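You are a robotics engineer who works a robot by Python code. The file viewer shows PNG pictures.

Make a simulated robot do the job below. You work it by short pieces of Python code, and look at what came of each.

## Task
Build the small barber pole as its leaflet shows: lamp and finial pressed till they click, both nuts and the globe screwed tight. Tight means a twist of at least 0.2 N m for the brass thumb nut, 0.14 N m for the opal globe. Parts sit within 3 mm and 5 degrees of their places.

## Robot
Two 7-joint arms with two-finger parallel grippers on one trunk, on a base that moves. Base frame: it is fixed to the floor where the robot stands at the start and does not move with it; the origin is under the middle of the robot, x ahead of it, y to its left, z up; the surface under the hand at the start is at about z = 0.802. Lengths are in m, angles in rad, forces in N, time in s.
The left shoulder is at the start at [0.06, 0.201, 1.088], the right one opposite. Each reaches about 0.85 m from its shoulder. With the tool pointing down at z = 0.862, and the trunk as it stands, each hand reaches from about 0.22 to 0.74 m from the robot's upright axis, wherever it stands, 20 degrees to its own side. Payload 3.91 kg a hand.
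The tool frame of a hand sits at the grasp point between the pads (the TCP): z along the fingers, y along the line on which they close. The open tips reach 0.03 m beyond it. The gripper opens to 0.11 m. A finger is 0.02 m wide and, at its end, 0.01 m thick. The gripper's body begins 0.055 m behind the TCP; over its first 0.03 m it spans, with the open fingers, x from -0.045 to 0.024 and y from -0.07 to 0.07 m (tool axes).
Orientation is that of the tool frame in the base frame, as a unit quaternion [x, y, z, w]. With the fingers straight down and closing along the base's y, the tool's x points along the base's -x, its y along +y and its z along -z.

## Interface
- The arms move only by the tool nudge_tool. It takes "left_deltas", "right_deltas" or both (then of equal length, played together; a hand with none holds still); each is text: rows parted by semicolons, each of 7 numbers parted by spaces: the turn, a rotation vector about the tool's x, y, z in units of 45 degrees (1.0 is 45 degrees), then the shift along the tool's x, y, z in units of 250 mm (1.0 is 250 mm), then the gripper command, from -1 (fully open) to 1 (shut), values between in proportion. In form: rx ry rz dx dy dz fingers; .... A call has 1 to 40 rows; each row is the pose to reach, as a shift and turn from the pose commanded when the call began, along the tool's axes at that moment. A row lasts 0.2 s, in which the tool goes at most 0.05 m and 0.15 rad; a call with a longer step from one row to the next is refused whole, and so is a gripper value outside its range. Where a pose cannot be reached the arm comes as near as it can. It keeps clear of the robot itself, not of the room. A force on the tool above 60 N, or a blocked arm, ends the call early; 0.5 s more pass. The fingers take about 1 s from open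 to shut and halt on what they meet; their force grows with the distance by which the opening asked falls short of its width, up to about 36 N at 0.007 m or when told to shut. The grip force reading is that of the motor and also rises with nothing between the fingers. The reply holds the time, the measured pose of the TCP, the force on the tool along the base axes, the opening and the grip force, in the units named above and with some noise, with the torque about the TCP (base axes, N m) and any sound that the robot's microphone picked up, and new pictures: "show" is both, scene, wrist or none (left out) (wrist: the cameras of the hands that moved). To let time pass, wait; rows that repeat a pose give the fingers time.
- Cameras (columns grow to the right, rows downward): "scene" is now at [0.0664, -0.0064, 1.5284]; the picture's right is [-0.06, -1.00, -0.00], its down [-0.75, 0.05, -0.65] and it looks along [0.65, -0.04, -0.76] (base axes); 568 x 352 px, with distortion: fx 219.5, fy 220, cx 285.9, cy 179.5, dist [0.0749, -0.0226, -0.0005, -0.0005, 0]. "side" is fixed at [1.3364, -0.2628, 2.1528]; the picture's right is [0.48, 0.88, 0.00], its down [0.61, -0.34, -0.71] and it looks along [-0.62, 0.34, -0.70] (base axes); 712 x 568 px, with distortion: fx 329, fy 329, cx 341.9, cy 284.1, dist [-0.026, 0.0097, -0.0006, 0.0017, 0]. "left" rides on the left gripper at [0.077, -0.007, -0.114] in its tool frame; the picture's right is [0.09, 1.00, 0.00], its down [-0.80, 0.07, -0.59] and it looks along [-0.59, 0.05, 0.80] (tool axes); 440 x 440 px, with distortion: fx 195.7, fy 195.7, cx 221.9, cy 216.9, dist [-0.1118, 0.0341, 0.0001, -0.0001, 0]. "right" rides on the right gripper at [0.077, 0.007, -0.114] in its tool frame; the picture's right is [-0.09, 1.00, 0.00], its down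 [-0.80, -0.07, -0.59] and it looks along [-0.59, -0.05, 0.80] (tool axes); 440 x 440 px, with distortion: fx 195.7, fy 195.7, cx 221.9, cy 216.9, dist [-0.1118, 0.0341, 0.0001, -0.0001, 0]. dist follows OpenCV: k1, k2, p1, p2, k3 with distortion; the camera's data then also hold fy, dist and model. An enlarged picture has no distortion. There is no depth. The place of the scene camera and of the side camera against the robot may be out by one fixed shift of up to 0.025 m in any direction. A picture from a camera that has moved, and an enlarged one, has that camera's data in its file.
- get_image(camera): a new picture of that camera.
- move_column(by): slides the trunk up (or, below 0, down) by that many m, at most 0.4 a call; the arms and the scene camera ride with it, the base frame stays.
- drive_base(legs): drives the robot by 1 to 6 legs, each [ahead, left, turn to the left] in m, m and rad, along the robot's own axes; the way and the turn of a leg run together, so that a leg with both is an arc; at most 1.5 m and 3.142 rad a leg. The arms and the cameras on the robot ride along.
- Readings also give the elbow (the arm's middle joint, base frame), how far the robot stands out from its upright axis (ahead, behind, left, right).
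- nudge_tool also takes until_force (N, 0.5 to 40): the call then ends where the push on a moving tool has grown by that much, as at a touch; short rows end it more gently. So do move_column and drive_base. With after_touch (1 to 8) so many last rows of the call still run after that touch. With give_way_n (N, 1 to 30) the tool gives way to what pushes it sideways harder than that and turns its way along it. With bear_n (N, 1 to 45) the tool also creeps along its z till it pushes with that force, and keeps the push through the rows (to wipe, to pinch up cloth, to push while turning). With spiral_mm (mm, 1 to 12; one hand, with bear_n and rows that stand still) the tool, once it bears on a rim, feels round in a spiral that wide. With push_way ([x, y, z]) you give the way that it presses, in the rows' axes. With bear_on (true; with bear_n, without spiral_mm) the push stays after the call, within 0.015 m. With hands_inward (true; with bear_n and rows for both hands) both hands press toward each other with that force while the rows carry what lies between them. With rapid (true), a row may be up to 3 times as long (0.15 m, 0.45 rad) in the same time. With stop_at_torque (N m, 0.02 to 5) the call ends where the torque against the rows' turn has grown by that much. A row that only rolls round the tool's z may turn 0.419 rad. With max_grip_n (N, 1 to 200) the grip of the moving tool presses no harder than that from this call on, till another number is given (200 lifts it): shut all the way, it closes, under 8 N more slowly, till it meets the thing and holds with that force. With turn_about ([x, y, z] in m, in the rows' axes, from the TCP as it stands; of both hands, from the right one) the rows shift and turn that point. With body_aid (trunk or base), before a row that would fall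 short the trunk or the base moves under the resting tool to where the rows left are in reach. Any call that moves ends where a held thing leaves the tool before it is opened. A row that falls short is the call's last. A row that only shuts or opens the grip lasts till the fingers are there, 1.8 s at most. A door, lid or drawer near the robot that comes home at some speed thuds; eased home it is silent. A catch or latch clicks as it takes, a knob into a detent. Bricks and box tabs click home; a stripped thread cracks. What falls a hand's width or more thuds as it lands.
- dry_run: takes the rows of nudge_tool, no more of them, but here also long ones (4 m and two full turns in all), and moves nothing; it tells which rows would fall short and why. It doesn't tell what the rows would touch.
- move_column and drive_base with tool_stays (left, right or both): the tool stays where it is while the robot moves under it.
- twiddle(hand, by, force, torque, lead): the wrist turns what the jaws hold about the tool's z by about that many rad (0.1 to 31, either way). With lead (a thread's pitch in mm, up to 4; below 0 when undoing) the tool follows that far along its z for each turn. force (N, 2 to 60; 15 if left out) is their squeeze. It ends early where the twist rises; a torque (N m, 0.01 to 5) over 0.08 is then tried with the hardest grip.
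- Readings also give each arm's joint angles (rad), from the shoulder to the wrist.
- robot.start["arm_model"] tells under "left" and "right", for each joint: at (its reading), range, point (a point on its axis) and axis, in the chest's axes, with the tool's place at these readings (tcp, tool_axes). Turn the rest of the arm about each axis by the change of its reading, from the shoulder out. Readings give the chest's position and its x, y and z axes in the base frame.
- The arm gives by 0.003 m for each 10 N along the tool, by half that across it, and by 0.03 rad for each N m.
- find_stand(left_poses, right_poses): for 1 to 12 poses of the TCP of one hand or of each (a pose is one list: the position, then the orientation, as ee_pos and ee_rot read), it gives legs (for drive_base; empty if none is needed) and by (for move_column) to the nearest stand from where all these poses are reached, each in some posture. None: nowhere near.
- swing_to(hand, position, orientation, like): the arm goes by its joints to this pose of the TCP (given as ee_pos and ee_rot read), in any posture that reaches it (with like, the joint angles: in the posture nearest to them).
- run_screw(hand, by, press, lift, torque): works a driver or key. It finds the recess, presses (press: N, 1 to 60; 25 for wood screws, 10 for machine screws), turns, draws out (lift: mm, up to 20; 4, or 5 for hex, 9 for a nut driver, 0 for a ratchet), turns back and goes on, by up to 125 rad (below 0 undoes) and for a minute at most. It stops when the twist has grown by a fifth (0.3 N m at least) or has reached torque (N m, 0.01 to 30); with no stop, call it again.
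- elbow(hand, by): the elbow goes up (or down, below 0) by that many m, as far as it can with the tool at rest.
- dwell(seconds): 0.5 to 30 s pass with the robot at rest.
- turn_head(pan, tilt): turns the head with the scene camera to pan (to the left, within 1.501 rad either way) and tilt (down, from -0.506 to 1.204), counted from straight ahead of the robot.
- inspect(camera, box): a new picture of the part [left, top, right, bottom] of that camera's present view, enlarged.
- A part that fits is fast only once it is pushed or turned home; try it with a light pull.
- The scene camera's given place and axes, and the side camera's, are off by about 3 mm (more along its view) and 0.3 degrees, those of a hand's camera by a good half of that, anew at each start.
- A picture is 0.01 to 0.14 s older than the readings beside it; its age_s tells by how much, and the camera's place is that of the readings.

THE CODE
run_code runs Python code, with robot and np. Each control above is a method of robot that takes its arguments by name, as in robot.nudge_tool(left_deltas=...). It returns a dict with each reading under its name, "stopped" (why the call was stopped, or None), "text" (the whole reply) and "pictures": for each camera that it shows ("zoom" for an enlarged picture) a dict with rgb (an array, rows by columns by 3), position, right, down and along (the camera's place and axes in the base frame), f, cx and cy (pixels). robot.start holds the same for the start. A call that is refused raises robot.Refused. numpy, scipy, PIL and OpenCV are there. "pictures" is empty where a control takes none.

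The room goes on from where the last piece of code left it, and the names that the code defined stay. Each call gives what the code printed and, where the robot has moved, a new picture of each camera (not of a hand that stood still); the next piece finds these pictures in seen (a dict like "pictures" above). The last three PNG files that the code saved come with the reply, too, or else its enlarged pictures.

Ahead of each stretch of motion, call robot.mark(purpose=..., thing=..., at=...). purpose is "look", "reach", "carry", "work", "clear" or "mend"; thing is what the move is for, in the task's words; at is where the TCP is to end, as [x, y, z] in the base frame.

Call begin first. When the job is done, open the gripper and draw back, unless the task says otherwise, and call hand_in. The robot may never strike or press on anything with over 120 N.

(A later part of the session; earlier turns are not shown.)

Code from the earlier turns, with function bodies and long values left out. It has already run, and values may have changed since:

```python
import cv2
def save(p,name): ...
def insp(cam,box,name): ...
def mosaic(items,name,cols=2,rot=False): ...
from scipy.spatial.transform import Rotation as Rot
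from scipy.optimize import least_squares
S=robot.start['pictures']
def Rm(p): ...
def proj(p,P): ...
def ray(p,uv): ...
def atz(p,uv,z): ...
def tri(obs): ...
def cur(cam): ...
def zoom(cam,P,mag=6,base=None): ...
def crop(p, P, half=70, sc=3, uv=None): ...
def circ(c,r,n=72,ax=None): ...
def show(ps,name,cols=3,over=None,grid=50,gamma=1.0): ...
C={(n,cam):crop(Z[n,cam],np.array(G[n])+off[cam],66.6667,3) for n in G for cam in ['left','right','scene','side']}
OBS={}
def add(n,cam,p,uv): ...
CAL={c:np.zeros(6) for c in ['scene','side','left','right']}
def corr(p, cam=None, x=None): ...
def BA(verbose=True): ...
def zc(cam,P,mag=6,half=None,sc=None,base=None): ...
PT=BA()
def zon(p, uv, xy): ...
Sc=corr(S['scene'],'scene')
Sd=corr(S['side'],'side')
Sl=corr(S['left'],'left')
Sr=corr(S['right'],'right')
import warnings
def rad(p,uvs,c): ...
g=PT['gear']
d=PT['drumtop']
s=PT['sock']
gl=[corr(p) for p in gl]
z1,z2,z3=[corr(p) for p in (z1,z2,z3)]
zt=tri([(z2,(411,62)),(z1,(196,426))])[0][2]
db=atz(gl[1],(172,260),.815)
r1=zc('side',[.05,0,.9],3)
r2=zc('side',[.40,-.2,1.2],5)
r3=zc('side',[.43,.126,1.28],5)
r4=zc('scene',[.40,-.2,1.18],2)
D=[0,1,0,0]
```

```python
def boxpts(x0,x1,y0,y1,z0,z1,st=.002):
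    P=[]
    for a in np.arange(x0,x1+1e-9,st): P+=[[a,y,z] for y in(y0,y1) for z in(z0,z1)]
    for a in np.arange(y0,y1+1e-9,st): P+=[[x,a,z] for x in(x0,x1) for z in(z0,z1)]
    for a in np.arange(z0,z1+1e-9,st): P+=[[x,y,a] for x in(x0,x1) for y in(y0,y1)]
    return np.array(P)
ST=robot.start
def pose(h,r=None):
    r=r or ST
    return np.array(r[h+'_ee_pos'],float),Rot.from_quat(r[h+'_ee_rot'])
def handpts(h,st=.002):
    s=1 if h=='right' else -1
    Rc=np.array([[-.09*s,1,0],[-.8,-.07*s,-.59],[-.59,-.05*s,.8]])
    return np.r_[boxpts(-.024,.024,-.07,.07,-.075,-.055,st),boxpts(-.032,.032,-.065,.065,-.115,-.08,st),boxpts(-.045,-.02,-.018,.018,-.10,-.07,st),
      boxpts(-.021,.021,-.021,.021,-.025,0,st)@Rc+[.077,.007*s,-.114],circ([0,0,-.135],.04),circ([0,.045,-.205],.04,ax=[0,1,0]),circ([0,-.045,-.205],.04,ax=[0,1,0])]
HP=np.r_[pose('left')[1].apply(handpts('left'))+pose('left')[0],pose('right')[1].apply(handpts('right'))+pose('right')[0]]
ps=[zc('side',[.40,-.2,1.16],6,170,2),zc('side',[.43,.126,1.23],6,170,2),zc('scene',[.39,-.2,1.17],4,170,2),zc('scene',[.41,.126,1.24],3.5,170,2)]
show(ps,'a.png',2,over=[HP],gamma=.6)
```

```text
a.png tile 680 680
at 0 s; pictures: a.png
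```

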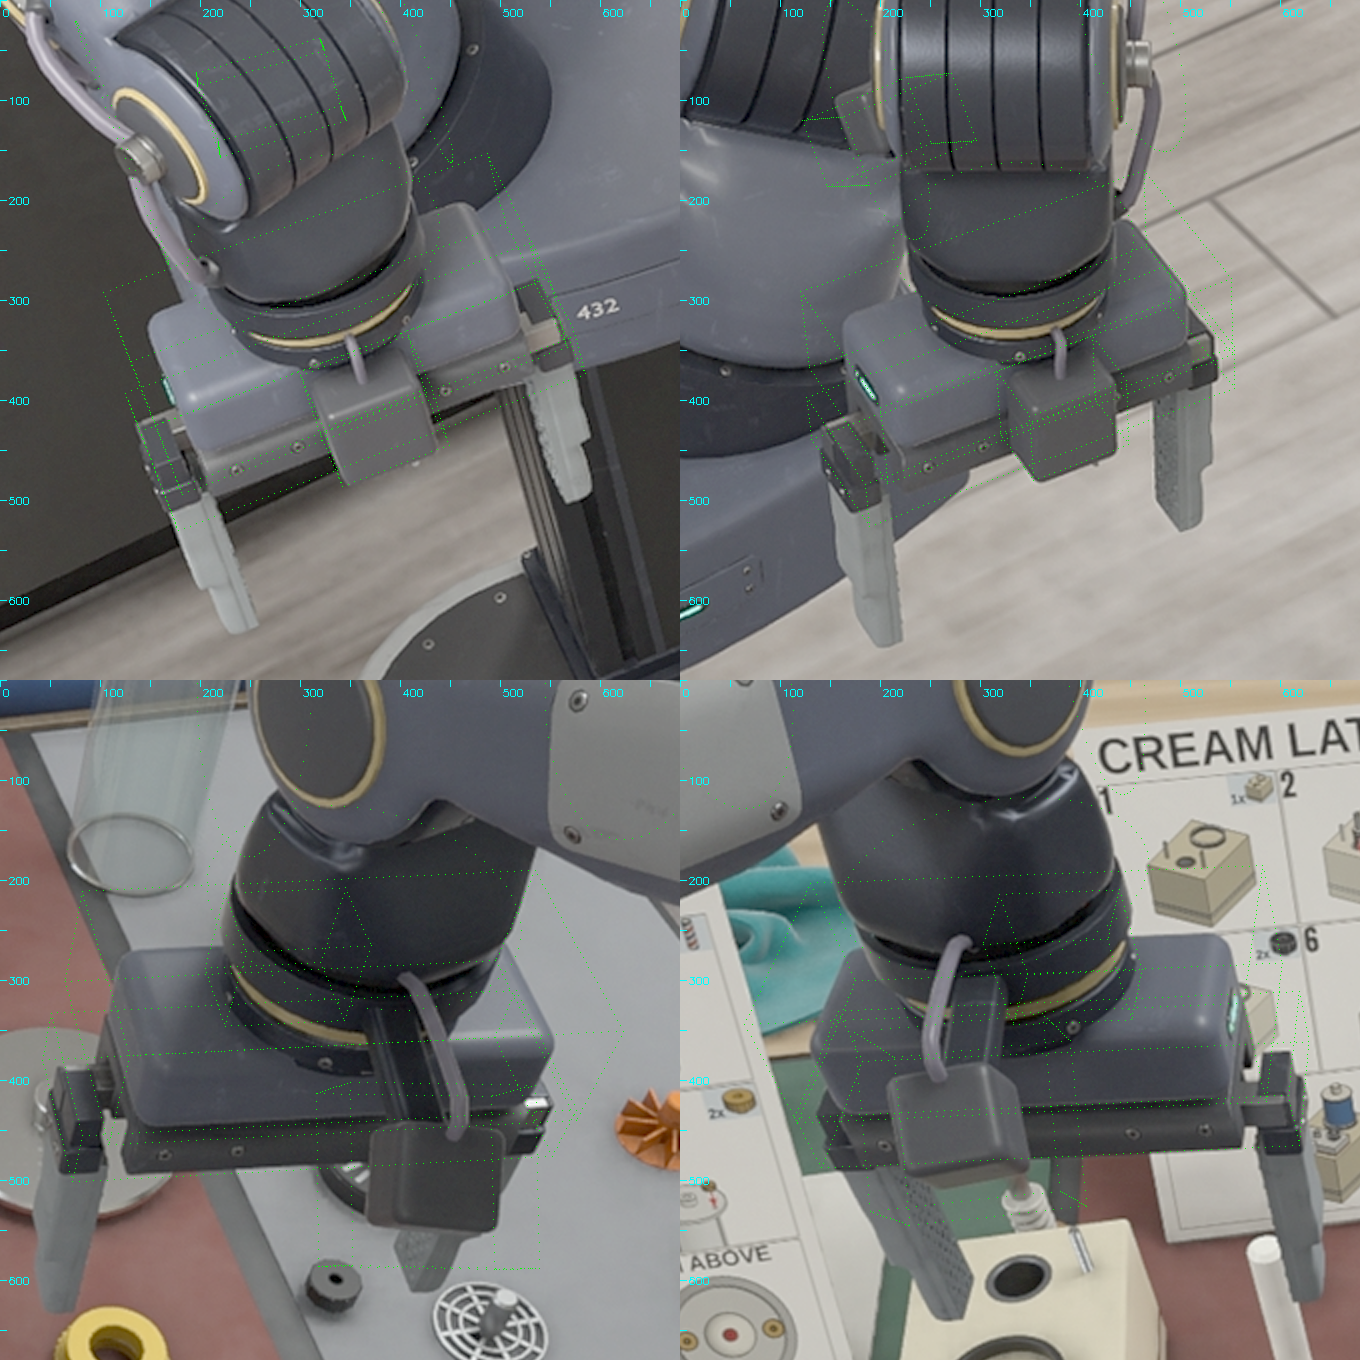

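```python
from scipy.spatial.transform import Slerp
from scipy.ndimage import gaussian_filter1d
r=robot.get_image(camera='right'); print(r.keys()); 
for i in range(3): 
    p=cur('right'); print(p['position'],p['along'])
R0=Rot.from_quat([0,1,0,0])
def Y(deg): return Rot.from_euler('z',deg,degrees=True)*R0
def gc(w): return float(np.clip(1-2*w/0.11,-1,1))
GW={'left':.11,'right':.11}
def rep(r,hs=('left','right')):
    global ST
    ST=r
    print('t',r['t'],'stopped:',r['stopped'])
    for h in hs:
        P,R=pose(h,r); e=(R*R0.inv()).as_euler('zyx',degrees=True)
        print(' ',h,P,'yaw,ty,tx',e.round(2),'F',r[h+'_force'],'T',r[h+'_ft_torque'],'w',r[h+'_gripper_width'],'gf',r[h+'_finger_force'])
    known=set(robot.start.keys())
    for l in r['text'].split('\n'):
        if l.split(':')[0] not in known: print('  >>',l)
    return r
print(robot.dry_run(right_deltas='0 0 0 0 0 0.1 -1')['text'])
robot.mark(purpose='reach',thing='yellow drive gear',at=[.538,-.2,1.07])
r=rep(robot.drive_base(legs=[[.14,0,0]])); print(r['text'])
```

```text
dict_keys(['stopped', 'text', 'taken', 'pictures'])
[ 0.3205 -0.1935  1.187 ] [ 0.5911 -0.0515 -0.805 ]
[ 0.3205 -0.1935  1.187 ] [ 0.5911 -0.0515 -0.805 ]
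[ 0.3205 -0.1935  1.187 ] [ 0.5911 -0.0515 -0.805 ]
every row is in reach
t 1.7 stopped: None
  left [0.5703 0.1262 1.1371] yaw,ty,tx [ 0.    0.11 -0.  ] F [0.1, -0.2, -0.8] T [0.05, -0.03, 0.0] w 0.1102 gf 0.1
  right [ 0.5421 -0.2015  1.0707] yaw,ty,tx [ 0.    0.23 -0.  ] F [0.9, 0.2, -0.2] T [-0.01, 0.03, 0.0] w 0.1099 gf 0.0
t: 1.7
left_ee_pos: [0.5703, 0.1262, 1.1371]
left_ee_rot: [0.0, 1.0, 0.0, -0.001]
left_force: [0.1, -0.2, -0.8]
left_ft_torque: [0.05, -0.03, 0.0]
left_gripper_width: 0.1102
left_finger_force: 0.1
left_joint angles: [-0.384, 0.318, 0.031, 1.599, -0.335, 1.382, 0.504]
left_elbow: [0.3, 0.2765, 1.4054]
right_ee_pos: [0.5421, -0.2015, 1.0707]
right_ee_rot: [0.0, 1.0, 0.0, -0.002]
right_force: [0.9, 0.2, -0.2]
right_ft_torque: [-0.01, 0.03, 0.0]
right_gripper_width: 0.1099
right_finger_force: 0.0
right_joint angles: [-0.094, 0.213, 0.117, 1.869, -0.4, 1.168, 0.386]
right_elbow: [0.2732, -0.3108, 1.4045]
trunk travel left (down, up): [-0.532, 0.058]
robot x, y, heading: [0.1423, -0.004, -0.003]
stands out: [0.48, 0.287, 0.346, 0.378]
chest position: [0.1457, -0.0008, 1.0869]
chest axes: [[1.0, 0.0, -0.0021], [0.0, 1.0, 0.0002], [0.0021, -0.0002, 1.0]]
head pan, tilt: [-0.065, 0.855]
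at 2 s; pictures: scene, right, left, side
```

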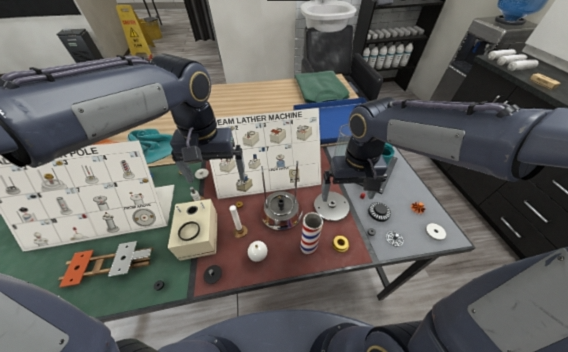

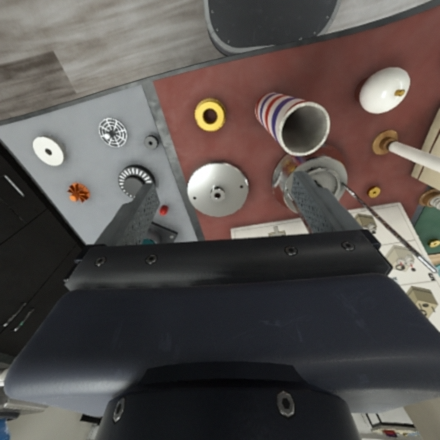

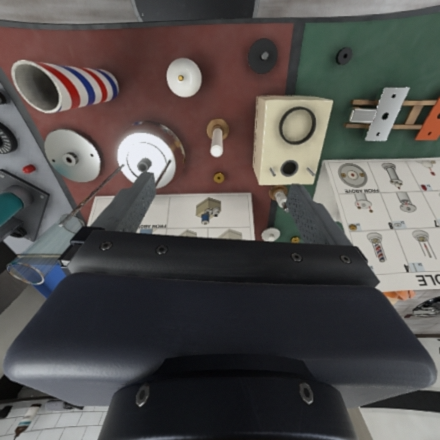

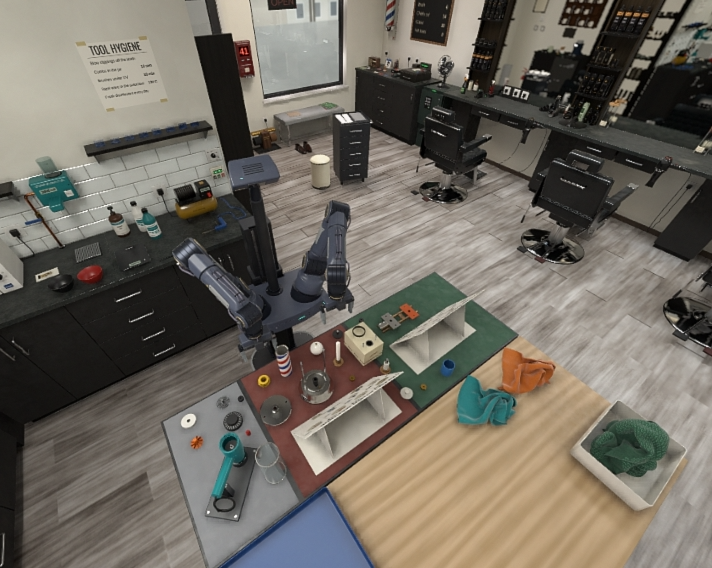

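```python
for c in ['left','right','scene']:
    p=cur(c); print(c,p['position']-S[c]['position'],p['along']-S[c]['along'],p['right']-S[c]['right'])
mosaic([('scene',[0,145,75,205]),('scene',[45,140,120,195])],'a.png',2)
PT['nut1']=np.array([.6942,.1312,.8198]); PT['fin']=np.array([.7024,-.3487,.832])
L=[('gear','right'),('plate','right'),('phL','right'),('phR','right'),('fin','right'),('nut1','right'),('globetop','right'),('bnut','right'),('sock','left'),('lamptop','left'),('nut1','left'),('cap','left'),('globetop','left'),('plate','left'),('sock','scene'),('nut1','scene'),('plate','scene'),('fin','scene'),('rodL','scene'),('rodR','scene')]
T=[zc(c,PT[n],6,50,3) for n,c in L]
def cross(P,s=.002): return np.array([np.array(P)+np.eye(3)[k]*t for k in range(2) for t in np.linspace(-s,s,21)])
show(T,'b.png',5,over={k:[cross(PT[n])] for k,(n,c) in enumerate(L)},gamma=.8)
```

```text
left [ 0.1452  0.0027 -0.0006] [-0.003  -0.0005 -0.0022] [-0.0001  0.0001 -0.0003]
right [ 0.1447 -0.0002 -0.0004] [-0.0027  0.0005 -0.002 ] [-0.0005  0.      0.0001]
scene [ 0.1435  0.     -0.0001] [-0.0005  0.0001 -0.0003] [0. 0. 0.]
b.png tile 300 300
at 2 s; pictures: a.png, b.png
```

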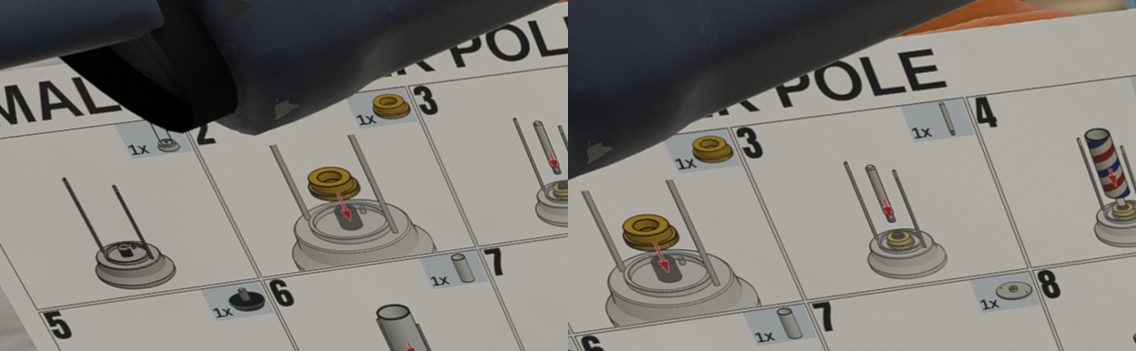

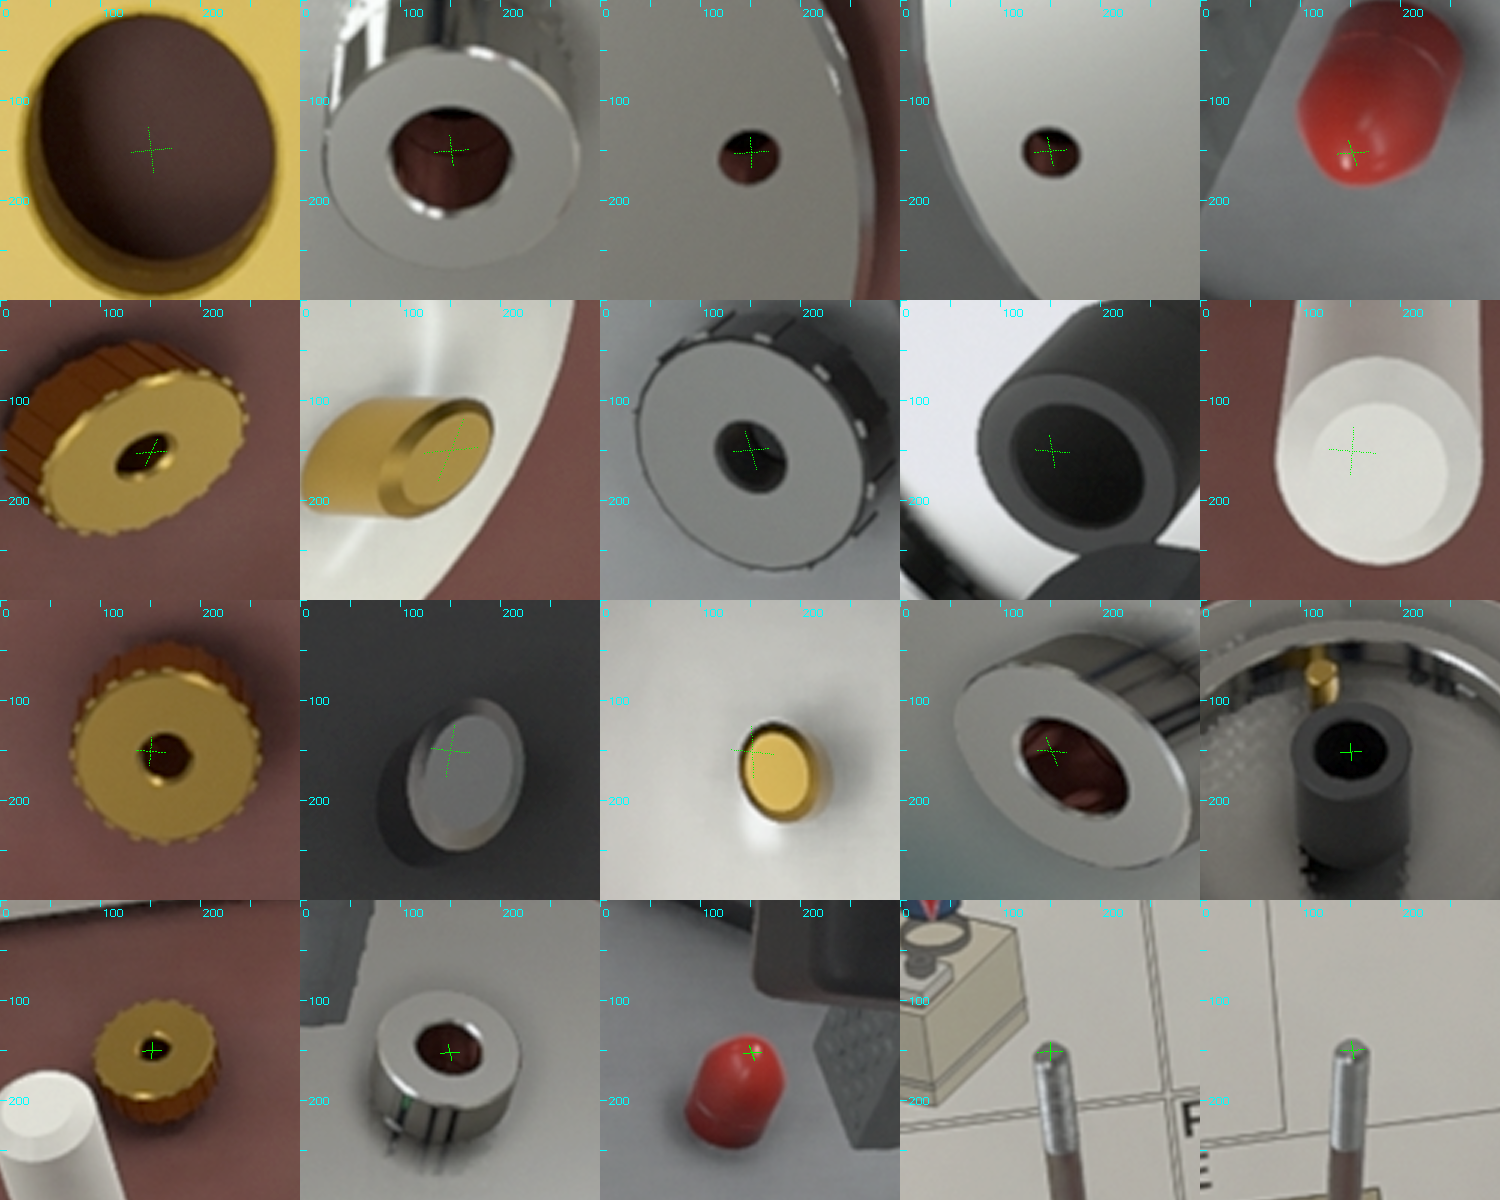

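```python
U=[(150,152),(151.5,158),(149.5,157),(151,152.5),None,(145,155),(146,158),(151,156.5),(177,166),(180,170),(166.5,156),(169,176),(176,172.5),(173,166),(150.5,149.5),(155,148),(148.5,147),None,(150.5,148),(152,146)]
for (n,c),p,uv in zip(L,T,U):
    if uv: add(n,c,p,uv)
add('nut1','side',C['nut1','side'],(204,211))
def vid(c,p): 
    return (c,)+tuple(np.round((p.get('raw') or p)['position'],4))
VO={}
def BA(verbose=True):
    names=list(OBS); cams=list(CAL)
    views=sorted({vid(c,p) for n in names for c,p,uv in OBS[n] if c in('left','right')})
    X0=[tri([(corr(p,c),uv) for c,p,uv in OBS[n]])[0] for n in names]; nv=len(views)
    def res(v,ret=False):
        cal=dict(zip(cams,v[:24].reshape(4,6))); vo=dict(zip(views,v[24:24+6*nv].reshape(-1,6))); X=v[24+6*nv:].reshape(-1,3); r=[]; E={}
        for n,P in zip(names,X):
            for c,p,uv in OBS[n]:
                q=corr(p,c,cal[c]+vo.get(vid(c,p),0)); d=np.linalg.norm(P-q['position'])
                e=(proj(q,P)[0]-uv)/q['f']*d; r+=list(e/0.0003); E.setdefault(n,[]).append(round(float(np.linalg.norm(e))*1000,1))
        if ret: return E,vo
        for c in('left','right'): r+=list(cal[c][:3]/.0015)+list(cal[c][3:]/.003)
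        for c in('scene','side'): r+=list(cal[c][:3]/.015)+list(cal[c][3:]/.005)
        for k in views: r+=list(vo[k][:3]/.001)+list(vo[k][3:]/.0007)
        r+=list((cal['scene'][:3]-cal['side'][:3])/.005)
        return np.array(r)
    s=least_squares(res,np.r_[np.concatenate([CAL[c] for c in cams]),np.zeros(6*nv),np.ravel(X0)])
    for c,x in zip(cams,s.x[:24].reshape(4,6)): CAL[c]=x; print(c,x)
    out=dict(zip(names,s.x[24+6*nv:].reshape(-1,3))); E,vo=res(s.x,True); VO.update(vo)
    for k in vo: print(k[0],vo[k])
    for n in names: print(n,out[n],E[n])
    return out
PT.update(BA())
```

```text
scene [-0.0063 -0.0079 -0.0132 -0.0012 -0.0023 -0.0032]
side [-0.004  -0.0083 -0.0056  0.0006 -0.0018 -0.0007]
left [ 0.0003  0.0006 -0.0013 -0.0026 -0.0007  0.0003]
right [-0.0001 -0.0003  0.0012  0.0001  0.0015  0.0009]
left [ 0.0013  0.0005 -0.     -0.0001 -0.0002  0.0003]
left [-0.0011 -0.0003 -0.0005  0.      0.0002 -0.0003]
right [-0.     -0.0002  0.0002  0.      0.0001 -0.0001]
right [ 0.      0.      0.0003 -0.     -0.      0.0001]
gear [ 0.5164 -0.219   0.8232] [0.4, 0.1, 0.2, 0.3, 0.3]
globetop [0.4946 0.0552 0.8836] [0.6, 0.1, 0.2, 0.4, 0.0, 0.2]
lamptop [0.5871 0.122  0.9575] [0.2, 0.3, 0.3, 0.1]
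cap [0.4477 0.1927 0.8368] [0.0, 0.2, 0.2, 0.2]
bnut [ 0.5513 -0.3349  0.8195] [0.1, 0.1, 0.3, 0.3, 0.2]
wdisc [ 0.5424 -0.5523  0.8154] [0.1, 0.1, 0.0]
sock [ 0.6554 -0.027   0.8779] [0.3, 0.3, 0.0, 0.2, 0.2]
drumtop [ 0.515  -0.1119  0.9724] [0.5, 0.5, 0.3]
rodL [0.6474 0.0248 1.0654] [0.0, 0.1, 0.1]
rodR [ 0.6627 -0.0785  1.0653] [0.1, 0.1, 0.1]
plate [ 0.6683 -0.2212  0.8304] [0.4, 0.1, 0.1, 0.1, 0.2]
phR [ 0.6782 -0.2726  0.8173] [0.2, 0.2, 0.2]
phL [ 0.6592 -0.17    0.8169] [0.1, 0.1, 0.1]
nut2 [0.8842 0.3857 0.8174] [0.0, 0.0]
gtop [ 0.8894 -0.3078  0.9928] [0.0, 0.0]
gbot [ 0.89   -0.3083  0.8049] [0.1, 0.1]
nut1 [0.6961 0.1323 0.8172] [0.1, 0.4, 0.3, 0.2]
at 2 s; pictures: none, as the robot has not moved
```

```python
CM={'left':np.array([.077,-.007,-.114]),'right':np.array([.077,.007,-.114])}
def meas(h):
    P,R=pose(h); p=cur(h)
    return (P+p['position']-R.apply(CM[h]))/2,R
CMD={'left':(np.array([.5716,.1263,1.1380]),Y(0)),'right':(np.array([.5418,-.2003,1.0716]),Y(0))}
for h in CMD: CMD[h]=(CMD[h][0],pose(h)[1]); print(meas(h)[0],CMD[h][0])
def plan(h,wps,v=.2,w=.62,sm=1.0,n=None):
    # wps: (pos,rot or None,width or None[,speed]); corners rounded, ends eased
    P=[CMD[h][0]];R=[CMD[h][1]];W=[GW[h]];T=[0]
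    for wp in wps:
        p=np.array(wp[0],float); r=wp[1] if len(wp)>1 and wp[1] is not None else R[-1]; g=wp[2] if len(wp)>2 and wp[2] is not None else W[-1]
        vv=wp[3] if len(wp)>3 else v
        T.append(T[-1]+max(np.linalg.norm(p-P[-1])/vv,(r*R[-1].inv()).magnitude()/w,.1)); P.append(p);R.append(r);W.append(g)
    T=np.array(T);P=np.array(P)
    Q=np.array([r.as_quat() for r in R])
    for i in range(1,len(Q)):
        if Q[i]@Q[i-1]<0: Q[i]*=-1
    bl=.4*sm; N=n or max(int(np.ceil((T[-1]+bl)/.2)),1); T=T*(N*.2-bl)/T[-1]
    sl=Slerp(T,Rot.from_quat(Q)); out=[]
    for k in range(1,N+1):
        ts=np.clip(k*.2-np.linspace(0,bl,21),0,T[-1])
        out.append((np.array([np.interp(ts,T,P[:,j]).mean() for j in range(3)]),sl(ts).mean(),float(np.interp(ts[0],T,W))))
    out[-1]=(P[-1],R[-1],W[-1])
    return out
def rows(h,path):
    P0,Ra=CMD[h]
    return '; '.join(' '.join('%.6f'%x for x in [*((Ra.inv()*r).as_rotvec()/(np.pi/4)),*(Ra.inv().apply(p-P0)/.25),gc(g)]) for p,r,g in path)
def run(paths,dry=False,**kw):
    n=max(len(p) for p in paths.values())
    paths={h:p+[p[-1]]*(n-len(p)) for h,p in paths.items()}
    a={h+'_deltas':rows(h,p) for h,p in paths.items()}
    if dry: print(n,'rows:',robot.dry_run(**a)['text']); return
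    r=rep(robot.nudge_tool(**a,**kw),list(paths))
    for h,p in paths.items():
        GW[h]=p[-1][2]
        if r['stopped'] or any(k in kw for k in('bear_n','give_way_n','body_aid')) : CMD[h]=meas(h); print('  resync',h,CMD[h][0])
        else:
            CMD[h]=(p[-1][0],p[-1][1]); e=meas(h)[0]-CMD[h][0]; print('  meas-cmd mm',h,(e*1000).round(1))
    return r
def go(h,wps,dry=False,v=.2,sm=1.0,hold=0,**kw):
    p=plan(h,wps,v=v,sm=sm); return run({h:p+[p[-1]]*hold},dry,**kw)
def grip(h,w,n=1,**kw): return run({h:[(CMD[h][0],CMD[h][1],w)]*n},**kw)
g=np.array([.516,-.2188])
wp=[([*g,.93],Y(52),.072),([*g,.868],Y(58.4),.072,.12)]
go('right',wp,dry=True)
robot.mark(purpose='reach',thing='yellow drive gear',at=[*g,.845])
go('right',wp)
show([zc('right',PT['gear'],2),zc('side',PT['gear']+[0,0,.02],6,110,2),zc('scene',PT['gear']+[0,0,.02],6,110,2)],'a.png',3,over=[circ(PT['gear'],.0129),circ(PT['gear'],.0233)])
```

```text
[0.5708 0.1278 1.1372] [0.5716 0.1263 1.138 ]
[ 0.5419 -0.2011  1.0715] [ 0.5418 -0.2003  1.0716]
12 rows: every row is in reach
t 5.0 stopped: None
  right [ 0.515  -0.2198  0.8674] yaw,ty,tx [58.31  0.01  0.26] F [0.3, -1.1, -0.2] T [0.01, -0.02, 0.01] w 0.071 gf 0.0
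  >> right joints allow a turn about the tool's z of: [5.061, -2.967]
  meas-cmd mm right [-1.4 -0.7  0.2]
a.png tile 440 440
at 5 s; pictures: scene, right, side, a.png
```

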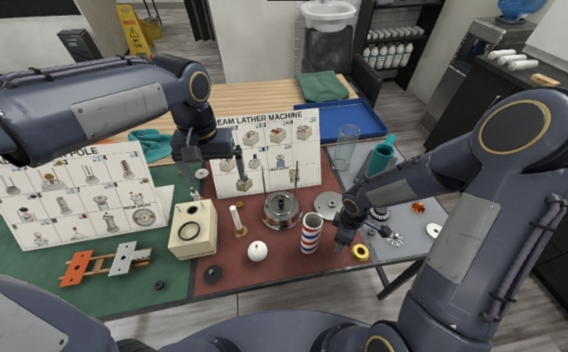

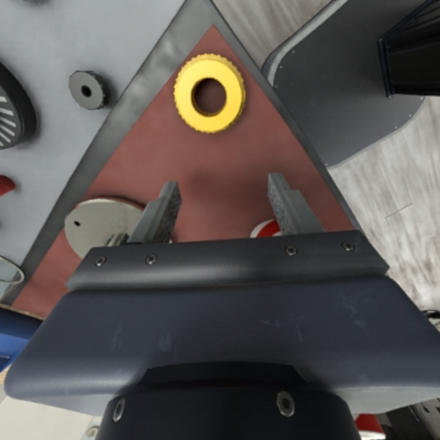

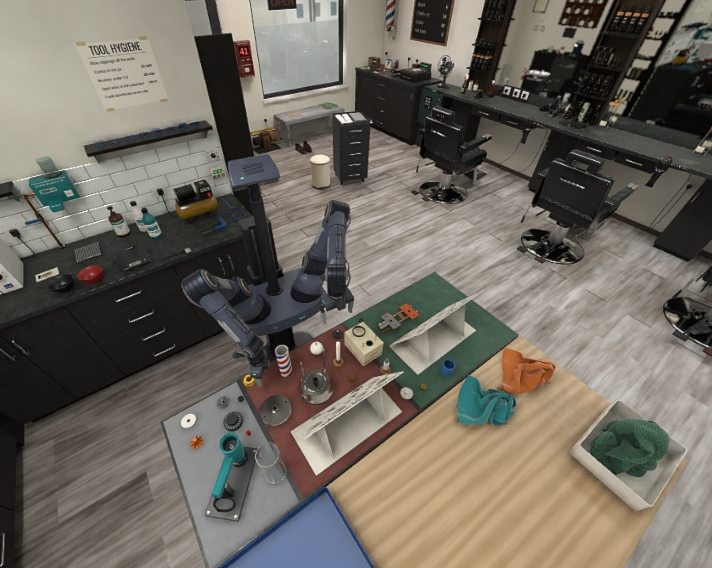

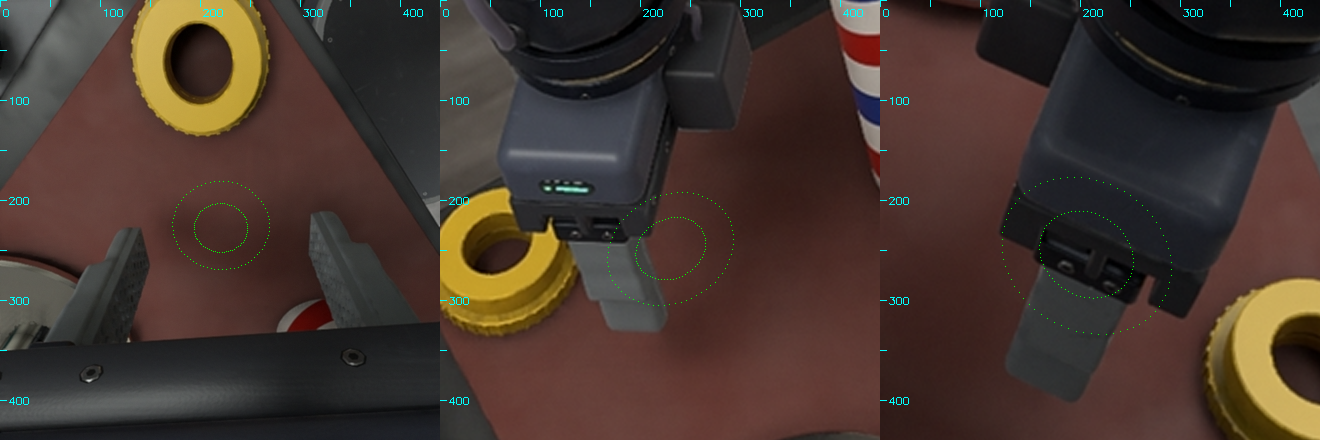

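```python
from scipy.ndimage import map_coordinates
def edges(p,c,r,win=6,sign=0,ch=None,arc=None,n=90,ax=None,minG=4):
    im=p['rgb'].astype(float); im=im.mean(2) if ch is None else im@np.array(ch,float); im=cv2.GaussianBlur(im,(0,0),.8)
    U=proj(p,circ(c,r,n,ax)); tg=np.roll(U,-1,0)-np.roll(U,1,0); N=np.c_[tg[:,1],-tg[:,0]]; N/=np.linalg.norm(N,axis=1)[:,None]
    N*=np.sign(((U-U.mean(0))*N).sum(1))[:,None]; out=[]; s=np.arange(-win,win+.01,.25); H,W=im.shape
    for u,nn in zip(U,N):
        if arc is not None and not arc(u,nn): continue
        if not(win<u[0]<W-win-1 and win<u[1]<H-win-1): continue
        q=u+np.outer(s,nn); f=map_coordinates(im,[q[:,1],q[:,0]],order=1); d=gaussian_filter1d(f,2,order=1)*4; d=np.abs(d) if sign==0 else d*sign
        k=int(np.argmax(d))
        if d[k]>minG and 0<k<len(s)-1: out.append(q[k])
    return np.array(out)
def fitc(ps,c,r,free='xyzr',wins=(6,3,2),**kw):
    v=np.r_[c,r].astype(float); idx=['xyzr'.index(a) for a in free]
    for win in wins:
        E=[edges(p,v[:3],v[3],win,**kw) for p in ps]
        RY=[(p,np.array([ray(p,u)[1] for u in e])) for p,e in zip(ps,E) if len(e)]
        def res(x):
            w=v.copy(); w[idx]=x; o=[]
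            for p,D in RY:
                X=p['position']+D*((w[2]-p['position'][2])/D[:,2])[:,None]; o.append((np.linalg.norm(X[:,:2]-w[:2],axis=1)-w[3])*1000)
            return np.concatenate(o)
        s=least_squares(res,v[idx],loss='cauchy',f_scale=.25,x_scale=.001); v[idx]=s.x
    print('  fit',v,'med res mm %.2f'%np.median(np.abs(res(s.x))),[len(e) for e in E]); return v
b=corr(cur('right'),'right'); g3=atz(b,(209.5,96),.8232); print(g3)
ps=[zc('right',g3,4),zc('side',g3,6),zc('scene',g3,6)]
YE=[.5,.5,-.6]
for p in ps: fitc([p],g3,.0129,'xyr',wins=(10,4,2),sign=1,ch=[0,1,0])
v=fitc(ps,g3,.0129,wins=(8,4,2),sign=1,ch=[0,1,0])
show([ps[0],crop(ps[1],g3,73,3),crop(ps[2],g3,73,3)],'a.png',3,over=[circ(v[:3],v[3]),circ(v[:3],.0233),circ(v[:3]-[0,0,.01],.027),circ(v[:3]-[0,0,.02],.027)])
def checkall(names,cam='side',name='b.png'):
    show([zc(cam,PT[n],6,60,2) for n in names],name,6,over={k:[cross(PT[n],.004)] for k,n in enumerate(names)},grid=0)
checkall(['sock','lamptop','drumtop','cap','gtop','plate','nut1','nut2','globetop','fin','bnut','wdisc'])
```

```text
[ 0.4816 -0.2776  0.8232]
  fit [ 0.4827 -0.277   0.8232  0.0128] med res mm 0.01 [90]
  fit [ 0.4832 -0.2753  0.8232  0.0128] med res mm 0.06 [76]
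  fit [ 0.4821 -0.2749  0.8232  0.0129] med res mm 0.04 [90]
  fit [ 0.4825 -0.2753  0.8222  0.0129] med res mm 0.10 [40, 77, 90]
a.png tile 440 440
b.png tile 240 240
at 5 s; pictures: a.png, b.png
```

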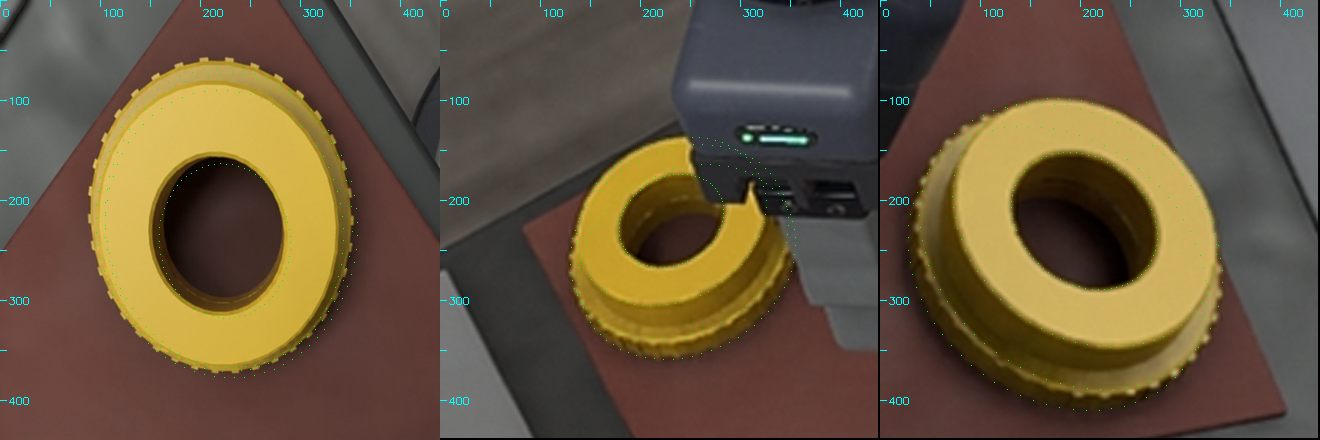

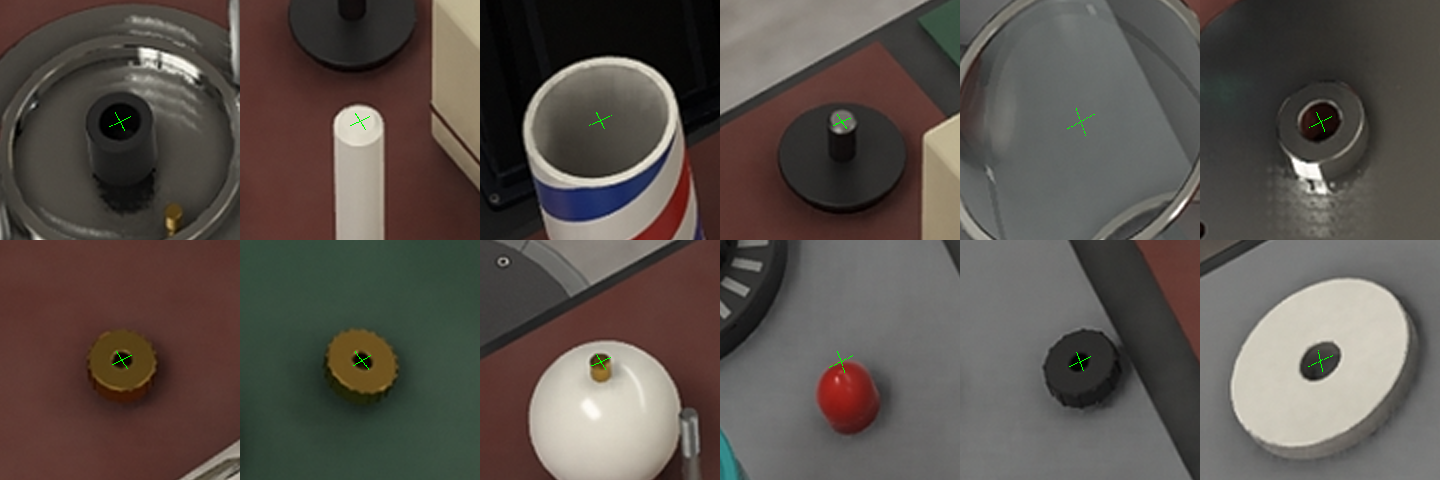

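```python
def mountR(h):
    s=1 if h=='right' else -1; a=np.radians(5)*s; ca,sa=np.cos(a),np.sin(a); st=.5935; ct=np.sqrt(1-st*st)
    return np.array([[-sa,ca,0],[-ct*ca,-ct*sa,-st],[-st*ca,-st*sa,ct]])
CM={'left':np.array([.077,-.0067,-.114]),'right':np.array([.077,.0067,-.114])}
def toolR(h): 
    return Rot.from_matrix(Rm(cur(h)).T@mountR(h))
def tp(p,P=None,R=None):
    # hand picture re-posed on a given TCP pose (default: tool frame)
    h=p['cam']; P=np.zeros(3) if P is None else P; R=R or Rot.identity()
    A=R.apply(mountR(h)); q=dict(p); q['raw']={'position':P+R.apply(CM[h]),'right':A[0],'down':A[1],'along':A[2]}
    return corr(q)
def zt(h,Pt,mag=4,half=None,sc=None):
    b=dict(cur(h));b['cam']=h; p=tp(zoom(h,Pt,mag,tp(b))); return crop(p,Pt,half,sc) if half else p
def zh(h,P,mag=4,half=None,sc=None):
    b=dict(cur(h));b['cam']=h; R=toolR(h); p=tp(zoom(h,P,mag,tp(b,CMD[h][0],R)),CMD[h][0],R); return crop(p,P,half,sc) if half else p
def fing(w): return np.r_[boxpts(-.01,.01,w/2,w/2+.01,0,.03,.0005),boxpts(-.01,.01,-w/2-.01,-w/2,0,.03,.0005)]
print((toolR('right')*R0.inv()).as_euler('zyx',degrees=True))
w=ST['right_gripper_width']; wl=ST['left_gripper_width']
F=[zt('right',[0,-w/2,.02],6),zt('right',[0,w/2,.02],6),zt('left',[0,-wl/2,.02],6),zt('left',[0,wl/2,.02],6)]
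show(F,'a.png',4,over={0:[fing(w)],1:[fing(w)],2:[fing(wl)],3:[fing(wl)]},gamma=.7)
p=zh('right',v[:3]); vh=fitc([p],v[:3],.0129,'xyr',wins=(10,4,2),sign=1,ch=[0,1,0])
P,R=CMD['right']; FP=toolR('right').apply(fing(w))+P
show([zc('side',P-[0,0,.02],6,70,4),zc('scene',P-[0,0,.02],6,90,3)],'b.png',2,over=[FP[::2]],gamma=.7)
```

```text
[58.1982 -0.0712  0.3457]
a.png tile 440 440
  fit [ 0.4845 -0.2769  0.8222  0.0128] med res mm 0.01 [90]
b.png tile 560 560
at 5 s; pictures: a.png, b.png
```

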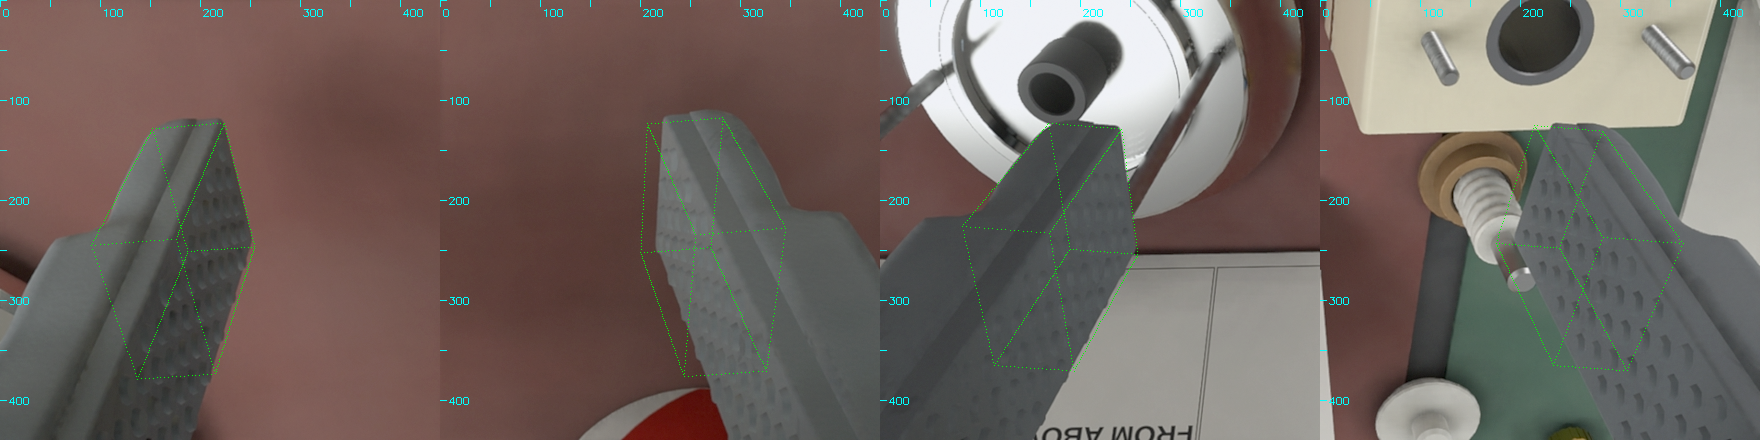

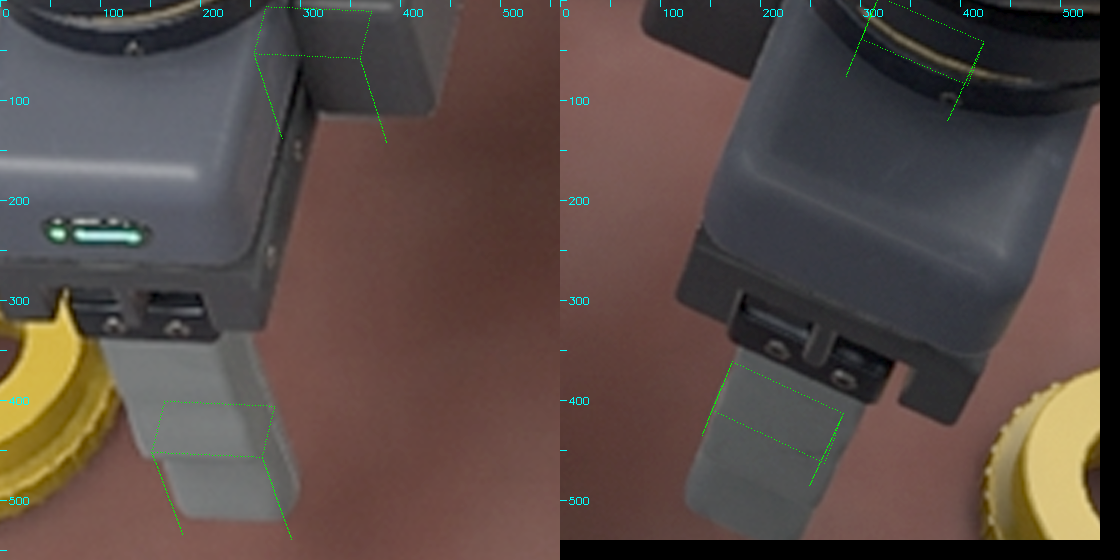

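```python
g=np.array([.4845,-.2765])
robot.mark(purpose='reach',thing='yellow drive gear',at=[*g,.8445])
go('right',[([*g,.866],None,.072),([*g,.8445],None,.066,.05)],v=.12)
p=zt('right',[0,0,.022],3); vh=fitc([p],[0,0,.022],.0129,'xyr',wins=(15,6,2),sign=1,ch=[0,1,0])
show([p],'a.png',over=[circ(vh[:3],vh[3])])
if np.hypot(*vh[:2])<.004 and abs(vh[3]-.0129)<.0005:
    grip('right',0,max_grip_n=25)
    p=zt('right',[0,0,.022],3); vh=fitc([p],[0,0,.022],.0129,'xyr',wins=(15,6,2),sign=1,ch=[0,1,0])
    show([p,zc('side',[*g,.83],6,73,3),zc('scene',[*g,.83],6,73,3)],'a.png',over={0:[circ(vh[:3],vh[3])],1:[],2:[]})
```

```text
t 6.8 stopped: None
  right [ 0.4834 -0.2774  0.8455] yaw,ty,tx [58.41  0.04 -0.16] F [-0.2, 0.2, 0.0] T [0.0, -0.01, 0.01] w 0.065 gf 0.0
  >> right joints allow a turn about the tool's z of: [5.411, -2.793]
  meas-cmd mm right [-1.4  0.   1.5]
  fit [ 0.0012 -0.0005  0.022   0.0127] med res mm 0.04 [90]
a.png tile 440 440
t 8.0 stopped: None
  right [ 0.483  -0.2779  0.8458] yaw,ty,tx [58.41 -0.06 -0.1 ] F [-0.3, 0.9, 1.4] T [0.0, -0.01, -0.01] w 0.0442 gf 22.9
  >> left_mean force: [0.03, 0.19, -0.13]
  >> right_mean force: [0.1, 0.09, 0.81]
  >> right joints allow a turn about the tool's z of: [5.411, -2.793]
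  meas-cmd mm right [-1.6 -0.7  1.3]
  fit [0.0004 0.0009 0.022  0.013 ] med res mm 0.16 [90]
a.png tile 440 440
at 8 s; pictures: scene, right, side, a.png
```

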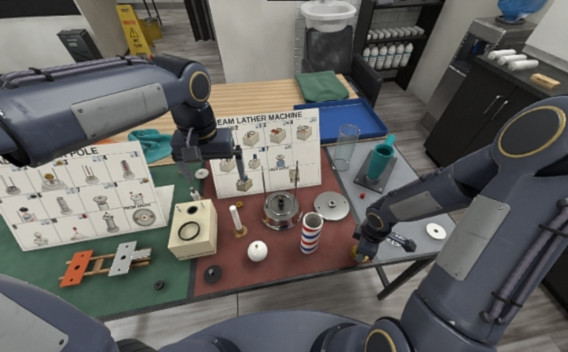

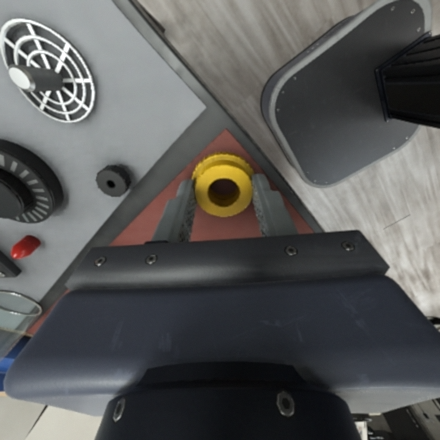

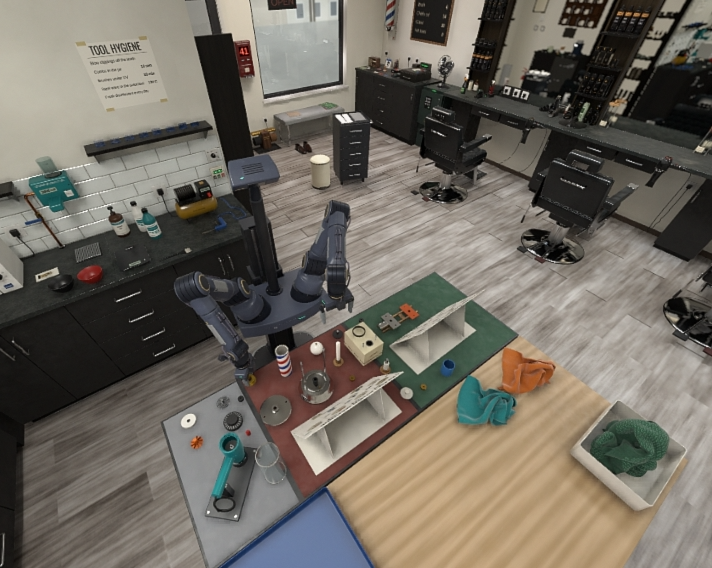

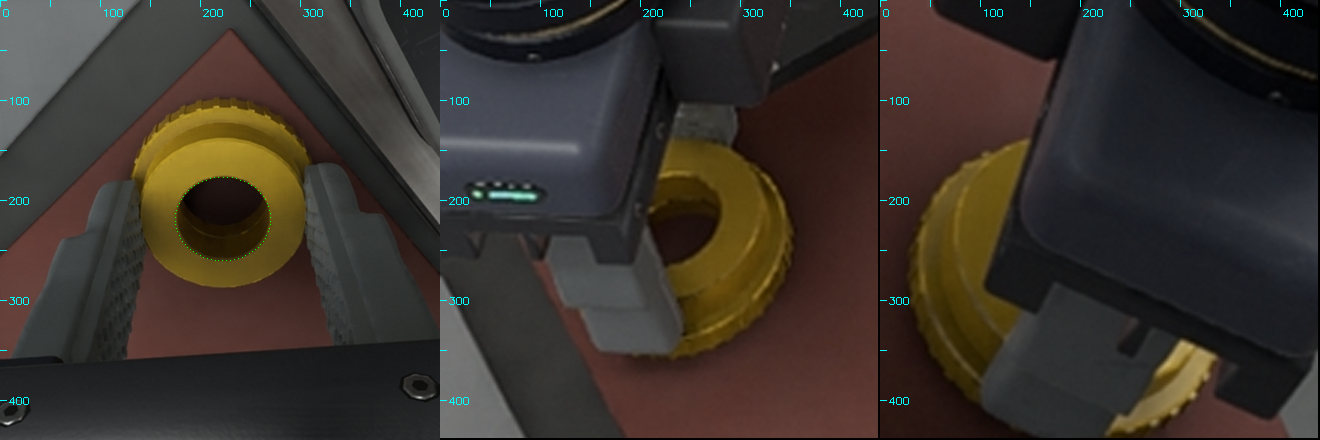

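```python
def fitp(items,c,tilt=(0,0),free='xyzab',wins=(6,3,2),verbose=True):
    # items: (picture, radius, offset along axis(+z of the frame), edge kwargs); axis=(a,b,1)
    v=np.r_[c,tilt,0].astype(float); idx=['xyzabr'.index(a) for a in free]
    def axf(w): a=np.array([w[3],w[4],1]); return a/np.linalg.norm(a)
    for win in wins:
        RY=[]
        for p,r,h,kw in items:
            e=edges(p,v[:3]+h*axf(v),r+v[5],win,ax=axf(v),**kw)
            if len(e): RY.append((p,r,h,np.array([ray(p,u)[1] for u in e])))
        def res(x):
            w=v.copy(); w[idx]=x; o=[]; a=axf(w)
            for p,r,h,D in RY:
                cc=w[:3]+h*a; X=p['position']+D*(((cc-p['position'])@a)/(D@a))[:,None]; o.append((np.linalg.norm(X-cc,axis=1)-r-w[5])*1000)
            return np.concatenate(o)
        s=least_squares(res,v[idx],loss='cauchy',f_scale=.2,x_scale=.001); v[idx]=s.x
    if verbose: print('  pose',v[:3],'tilt deg',np.degrees(v[3:5]).round(2),'dr %.4f'%v[5],'res %.2f'%np.median(np.abs(res(s.x))),[len(d[3]) for d in RY])
    return v[:3],axf(v)
p=zt('right',[0,0,.022],5)
c,a=fitp([(p,.0128,0,dict(sign=1,ch=[0,1,0])),(p,.0232,0,dict(sign=-1,ch=[1,1,-1]))],[.0004,.0009,.022],wins=(10,6,3,2),free='xyzabr')
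show([p],'a.png',over=[circ(c,.0128,ax=a),circ(c,.0232,ax=a),circ(c+.01*a,.0232,ax=a),circ(c+.02*a,.0128,ax=a),circ(c+.02*a,.027,ax=a)])
```

```text
pose [0.0007 0.0011 0.0223] tilt deg [-0.57 -0.03] dr -0.0002 res 0.04 [90, 86]
a.png tile 440 440
at 8 s; pictures: a.png
```

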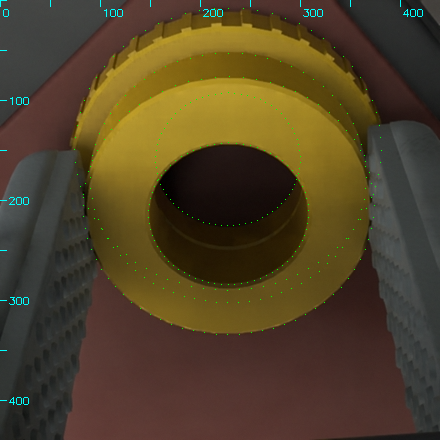

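```python
CM['right']=CM['right']+[0,-.0011,0]; CM['left']=CM['left']+[0,-.0009,0]
CM0={'left':np.array([.077,-.0067,-.114]),'right':np.array([.077,.0067,-.114])}
def meas(h):
    P,R=pose(h); p=cur(h); R2=toolR(h)
    R=Rot.concatenate([R,R2]).mean()
    return (P+p['position']-R.apply(CM0[h]))/2,R
CMD['right']=(CMD['right'][0]+[-.0014,-.0005,.001],CMD['right'][1])
B=np.array([.6551,-.0269])
robot.mark(purpose='carry',thing='yellow drive gear',at=[*B,.895])
pr=plan('right',[([.485,-.275,.90],None,None,.15),([.50,-.255,1.0],),([.595,-.135,1.135],),([*B,1.135],),([*B,1.05],None,None,.15)],v=.22)
pl=plan('left',[([.585,.135,1.09],Y(-41.6),.045)],n=13)
run({'right':pr,'left':pl},dry=True)
run({'right':pr,'left':pl})
p=zh('right',PT['sock'],6); 
show([p,zh('right',PT['sock'],2.5)],'a.png',over=[circ(PT['sock'],.0075),circ(PT['sock'],.012)])
```

```text
17 rows: every row is in reach
t 12.5 stopped: None
  right [ 0.6551 -0.024   1.0503] yaw,ty,tx [58.41 -0.17 -0.3 ] F [0.3, 0.2, -0.7] T [-0.03, 0.01, -0.02] w 0.0442 gf 22.0
  left [0.5823 0.1343 1.0911] yaw,ty,tx [-41.84   0.    -0.  ] F [0.0, -0.7, 0.1] T [0.02, 0.01, 0.0] w 0.0455 gf 0.1
  >> left joints allow a turn about the tool's z of: [2.967, -4.538]
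  >> right joints allow a turn about the tool's z of: [4.189, -2.967]
  meas-cmd mm right [-0.3  2.6  0.6]
  meas-cmd mm left [-3.2 -0.8  1.4]
a.png tile 440 440
at 13 s; pictures: scene, right, left, side, a.png
```

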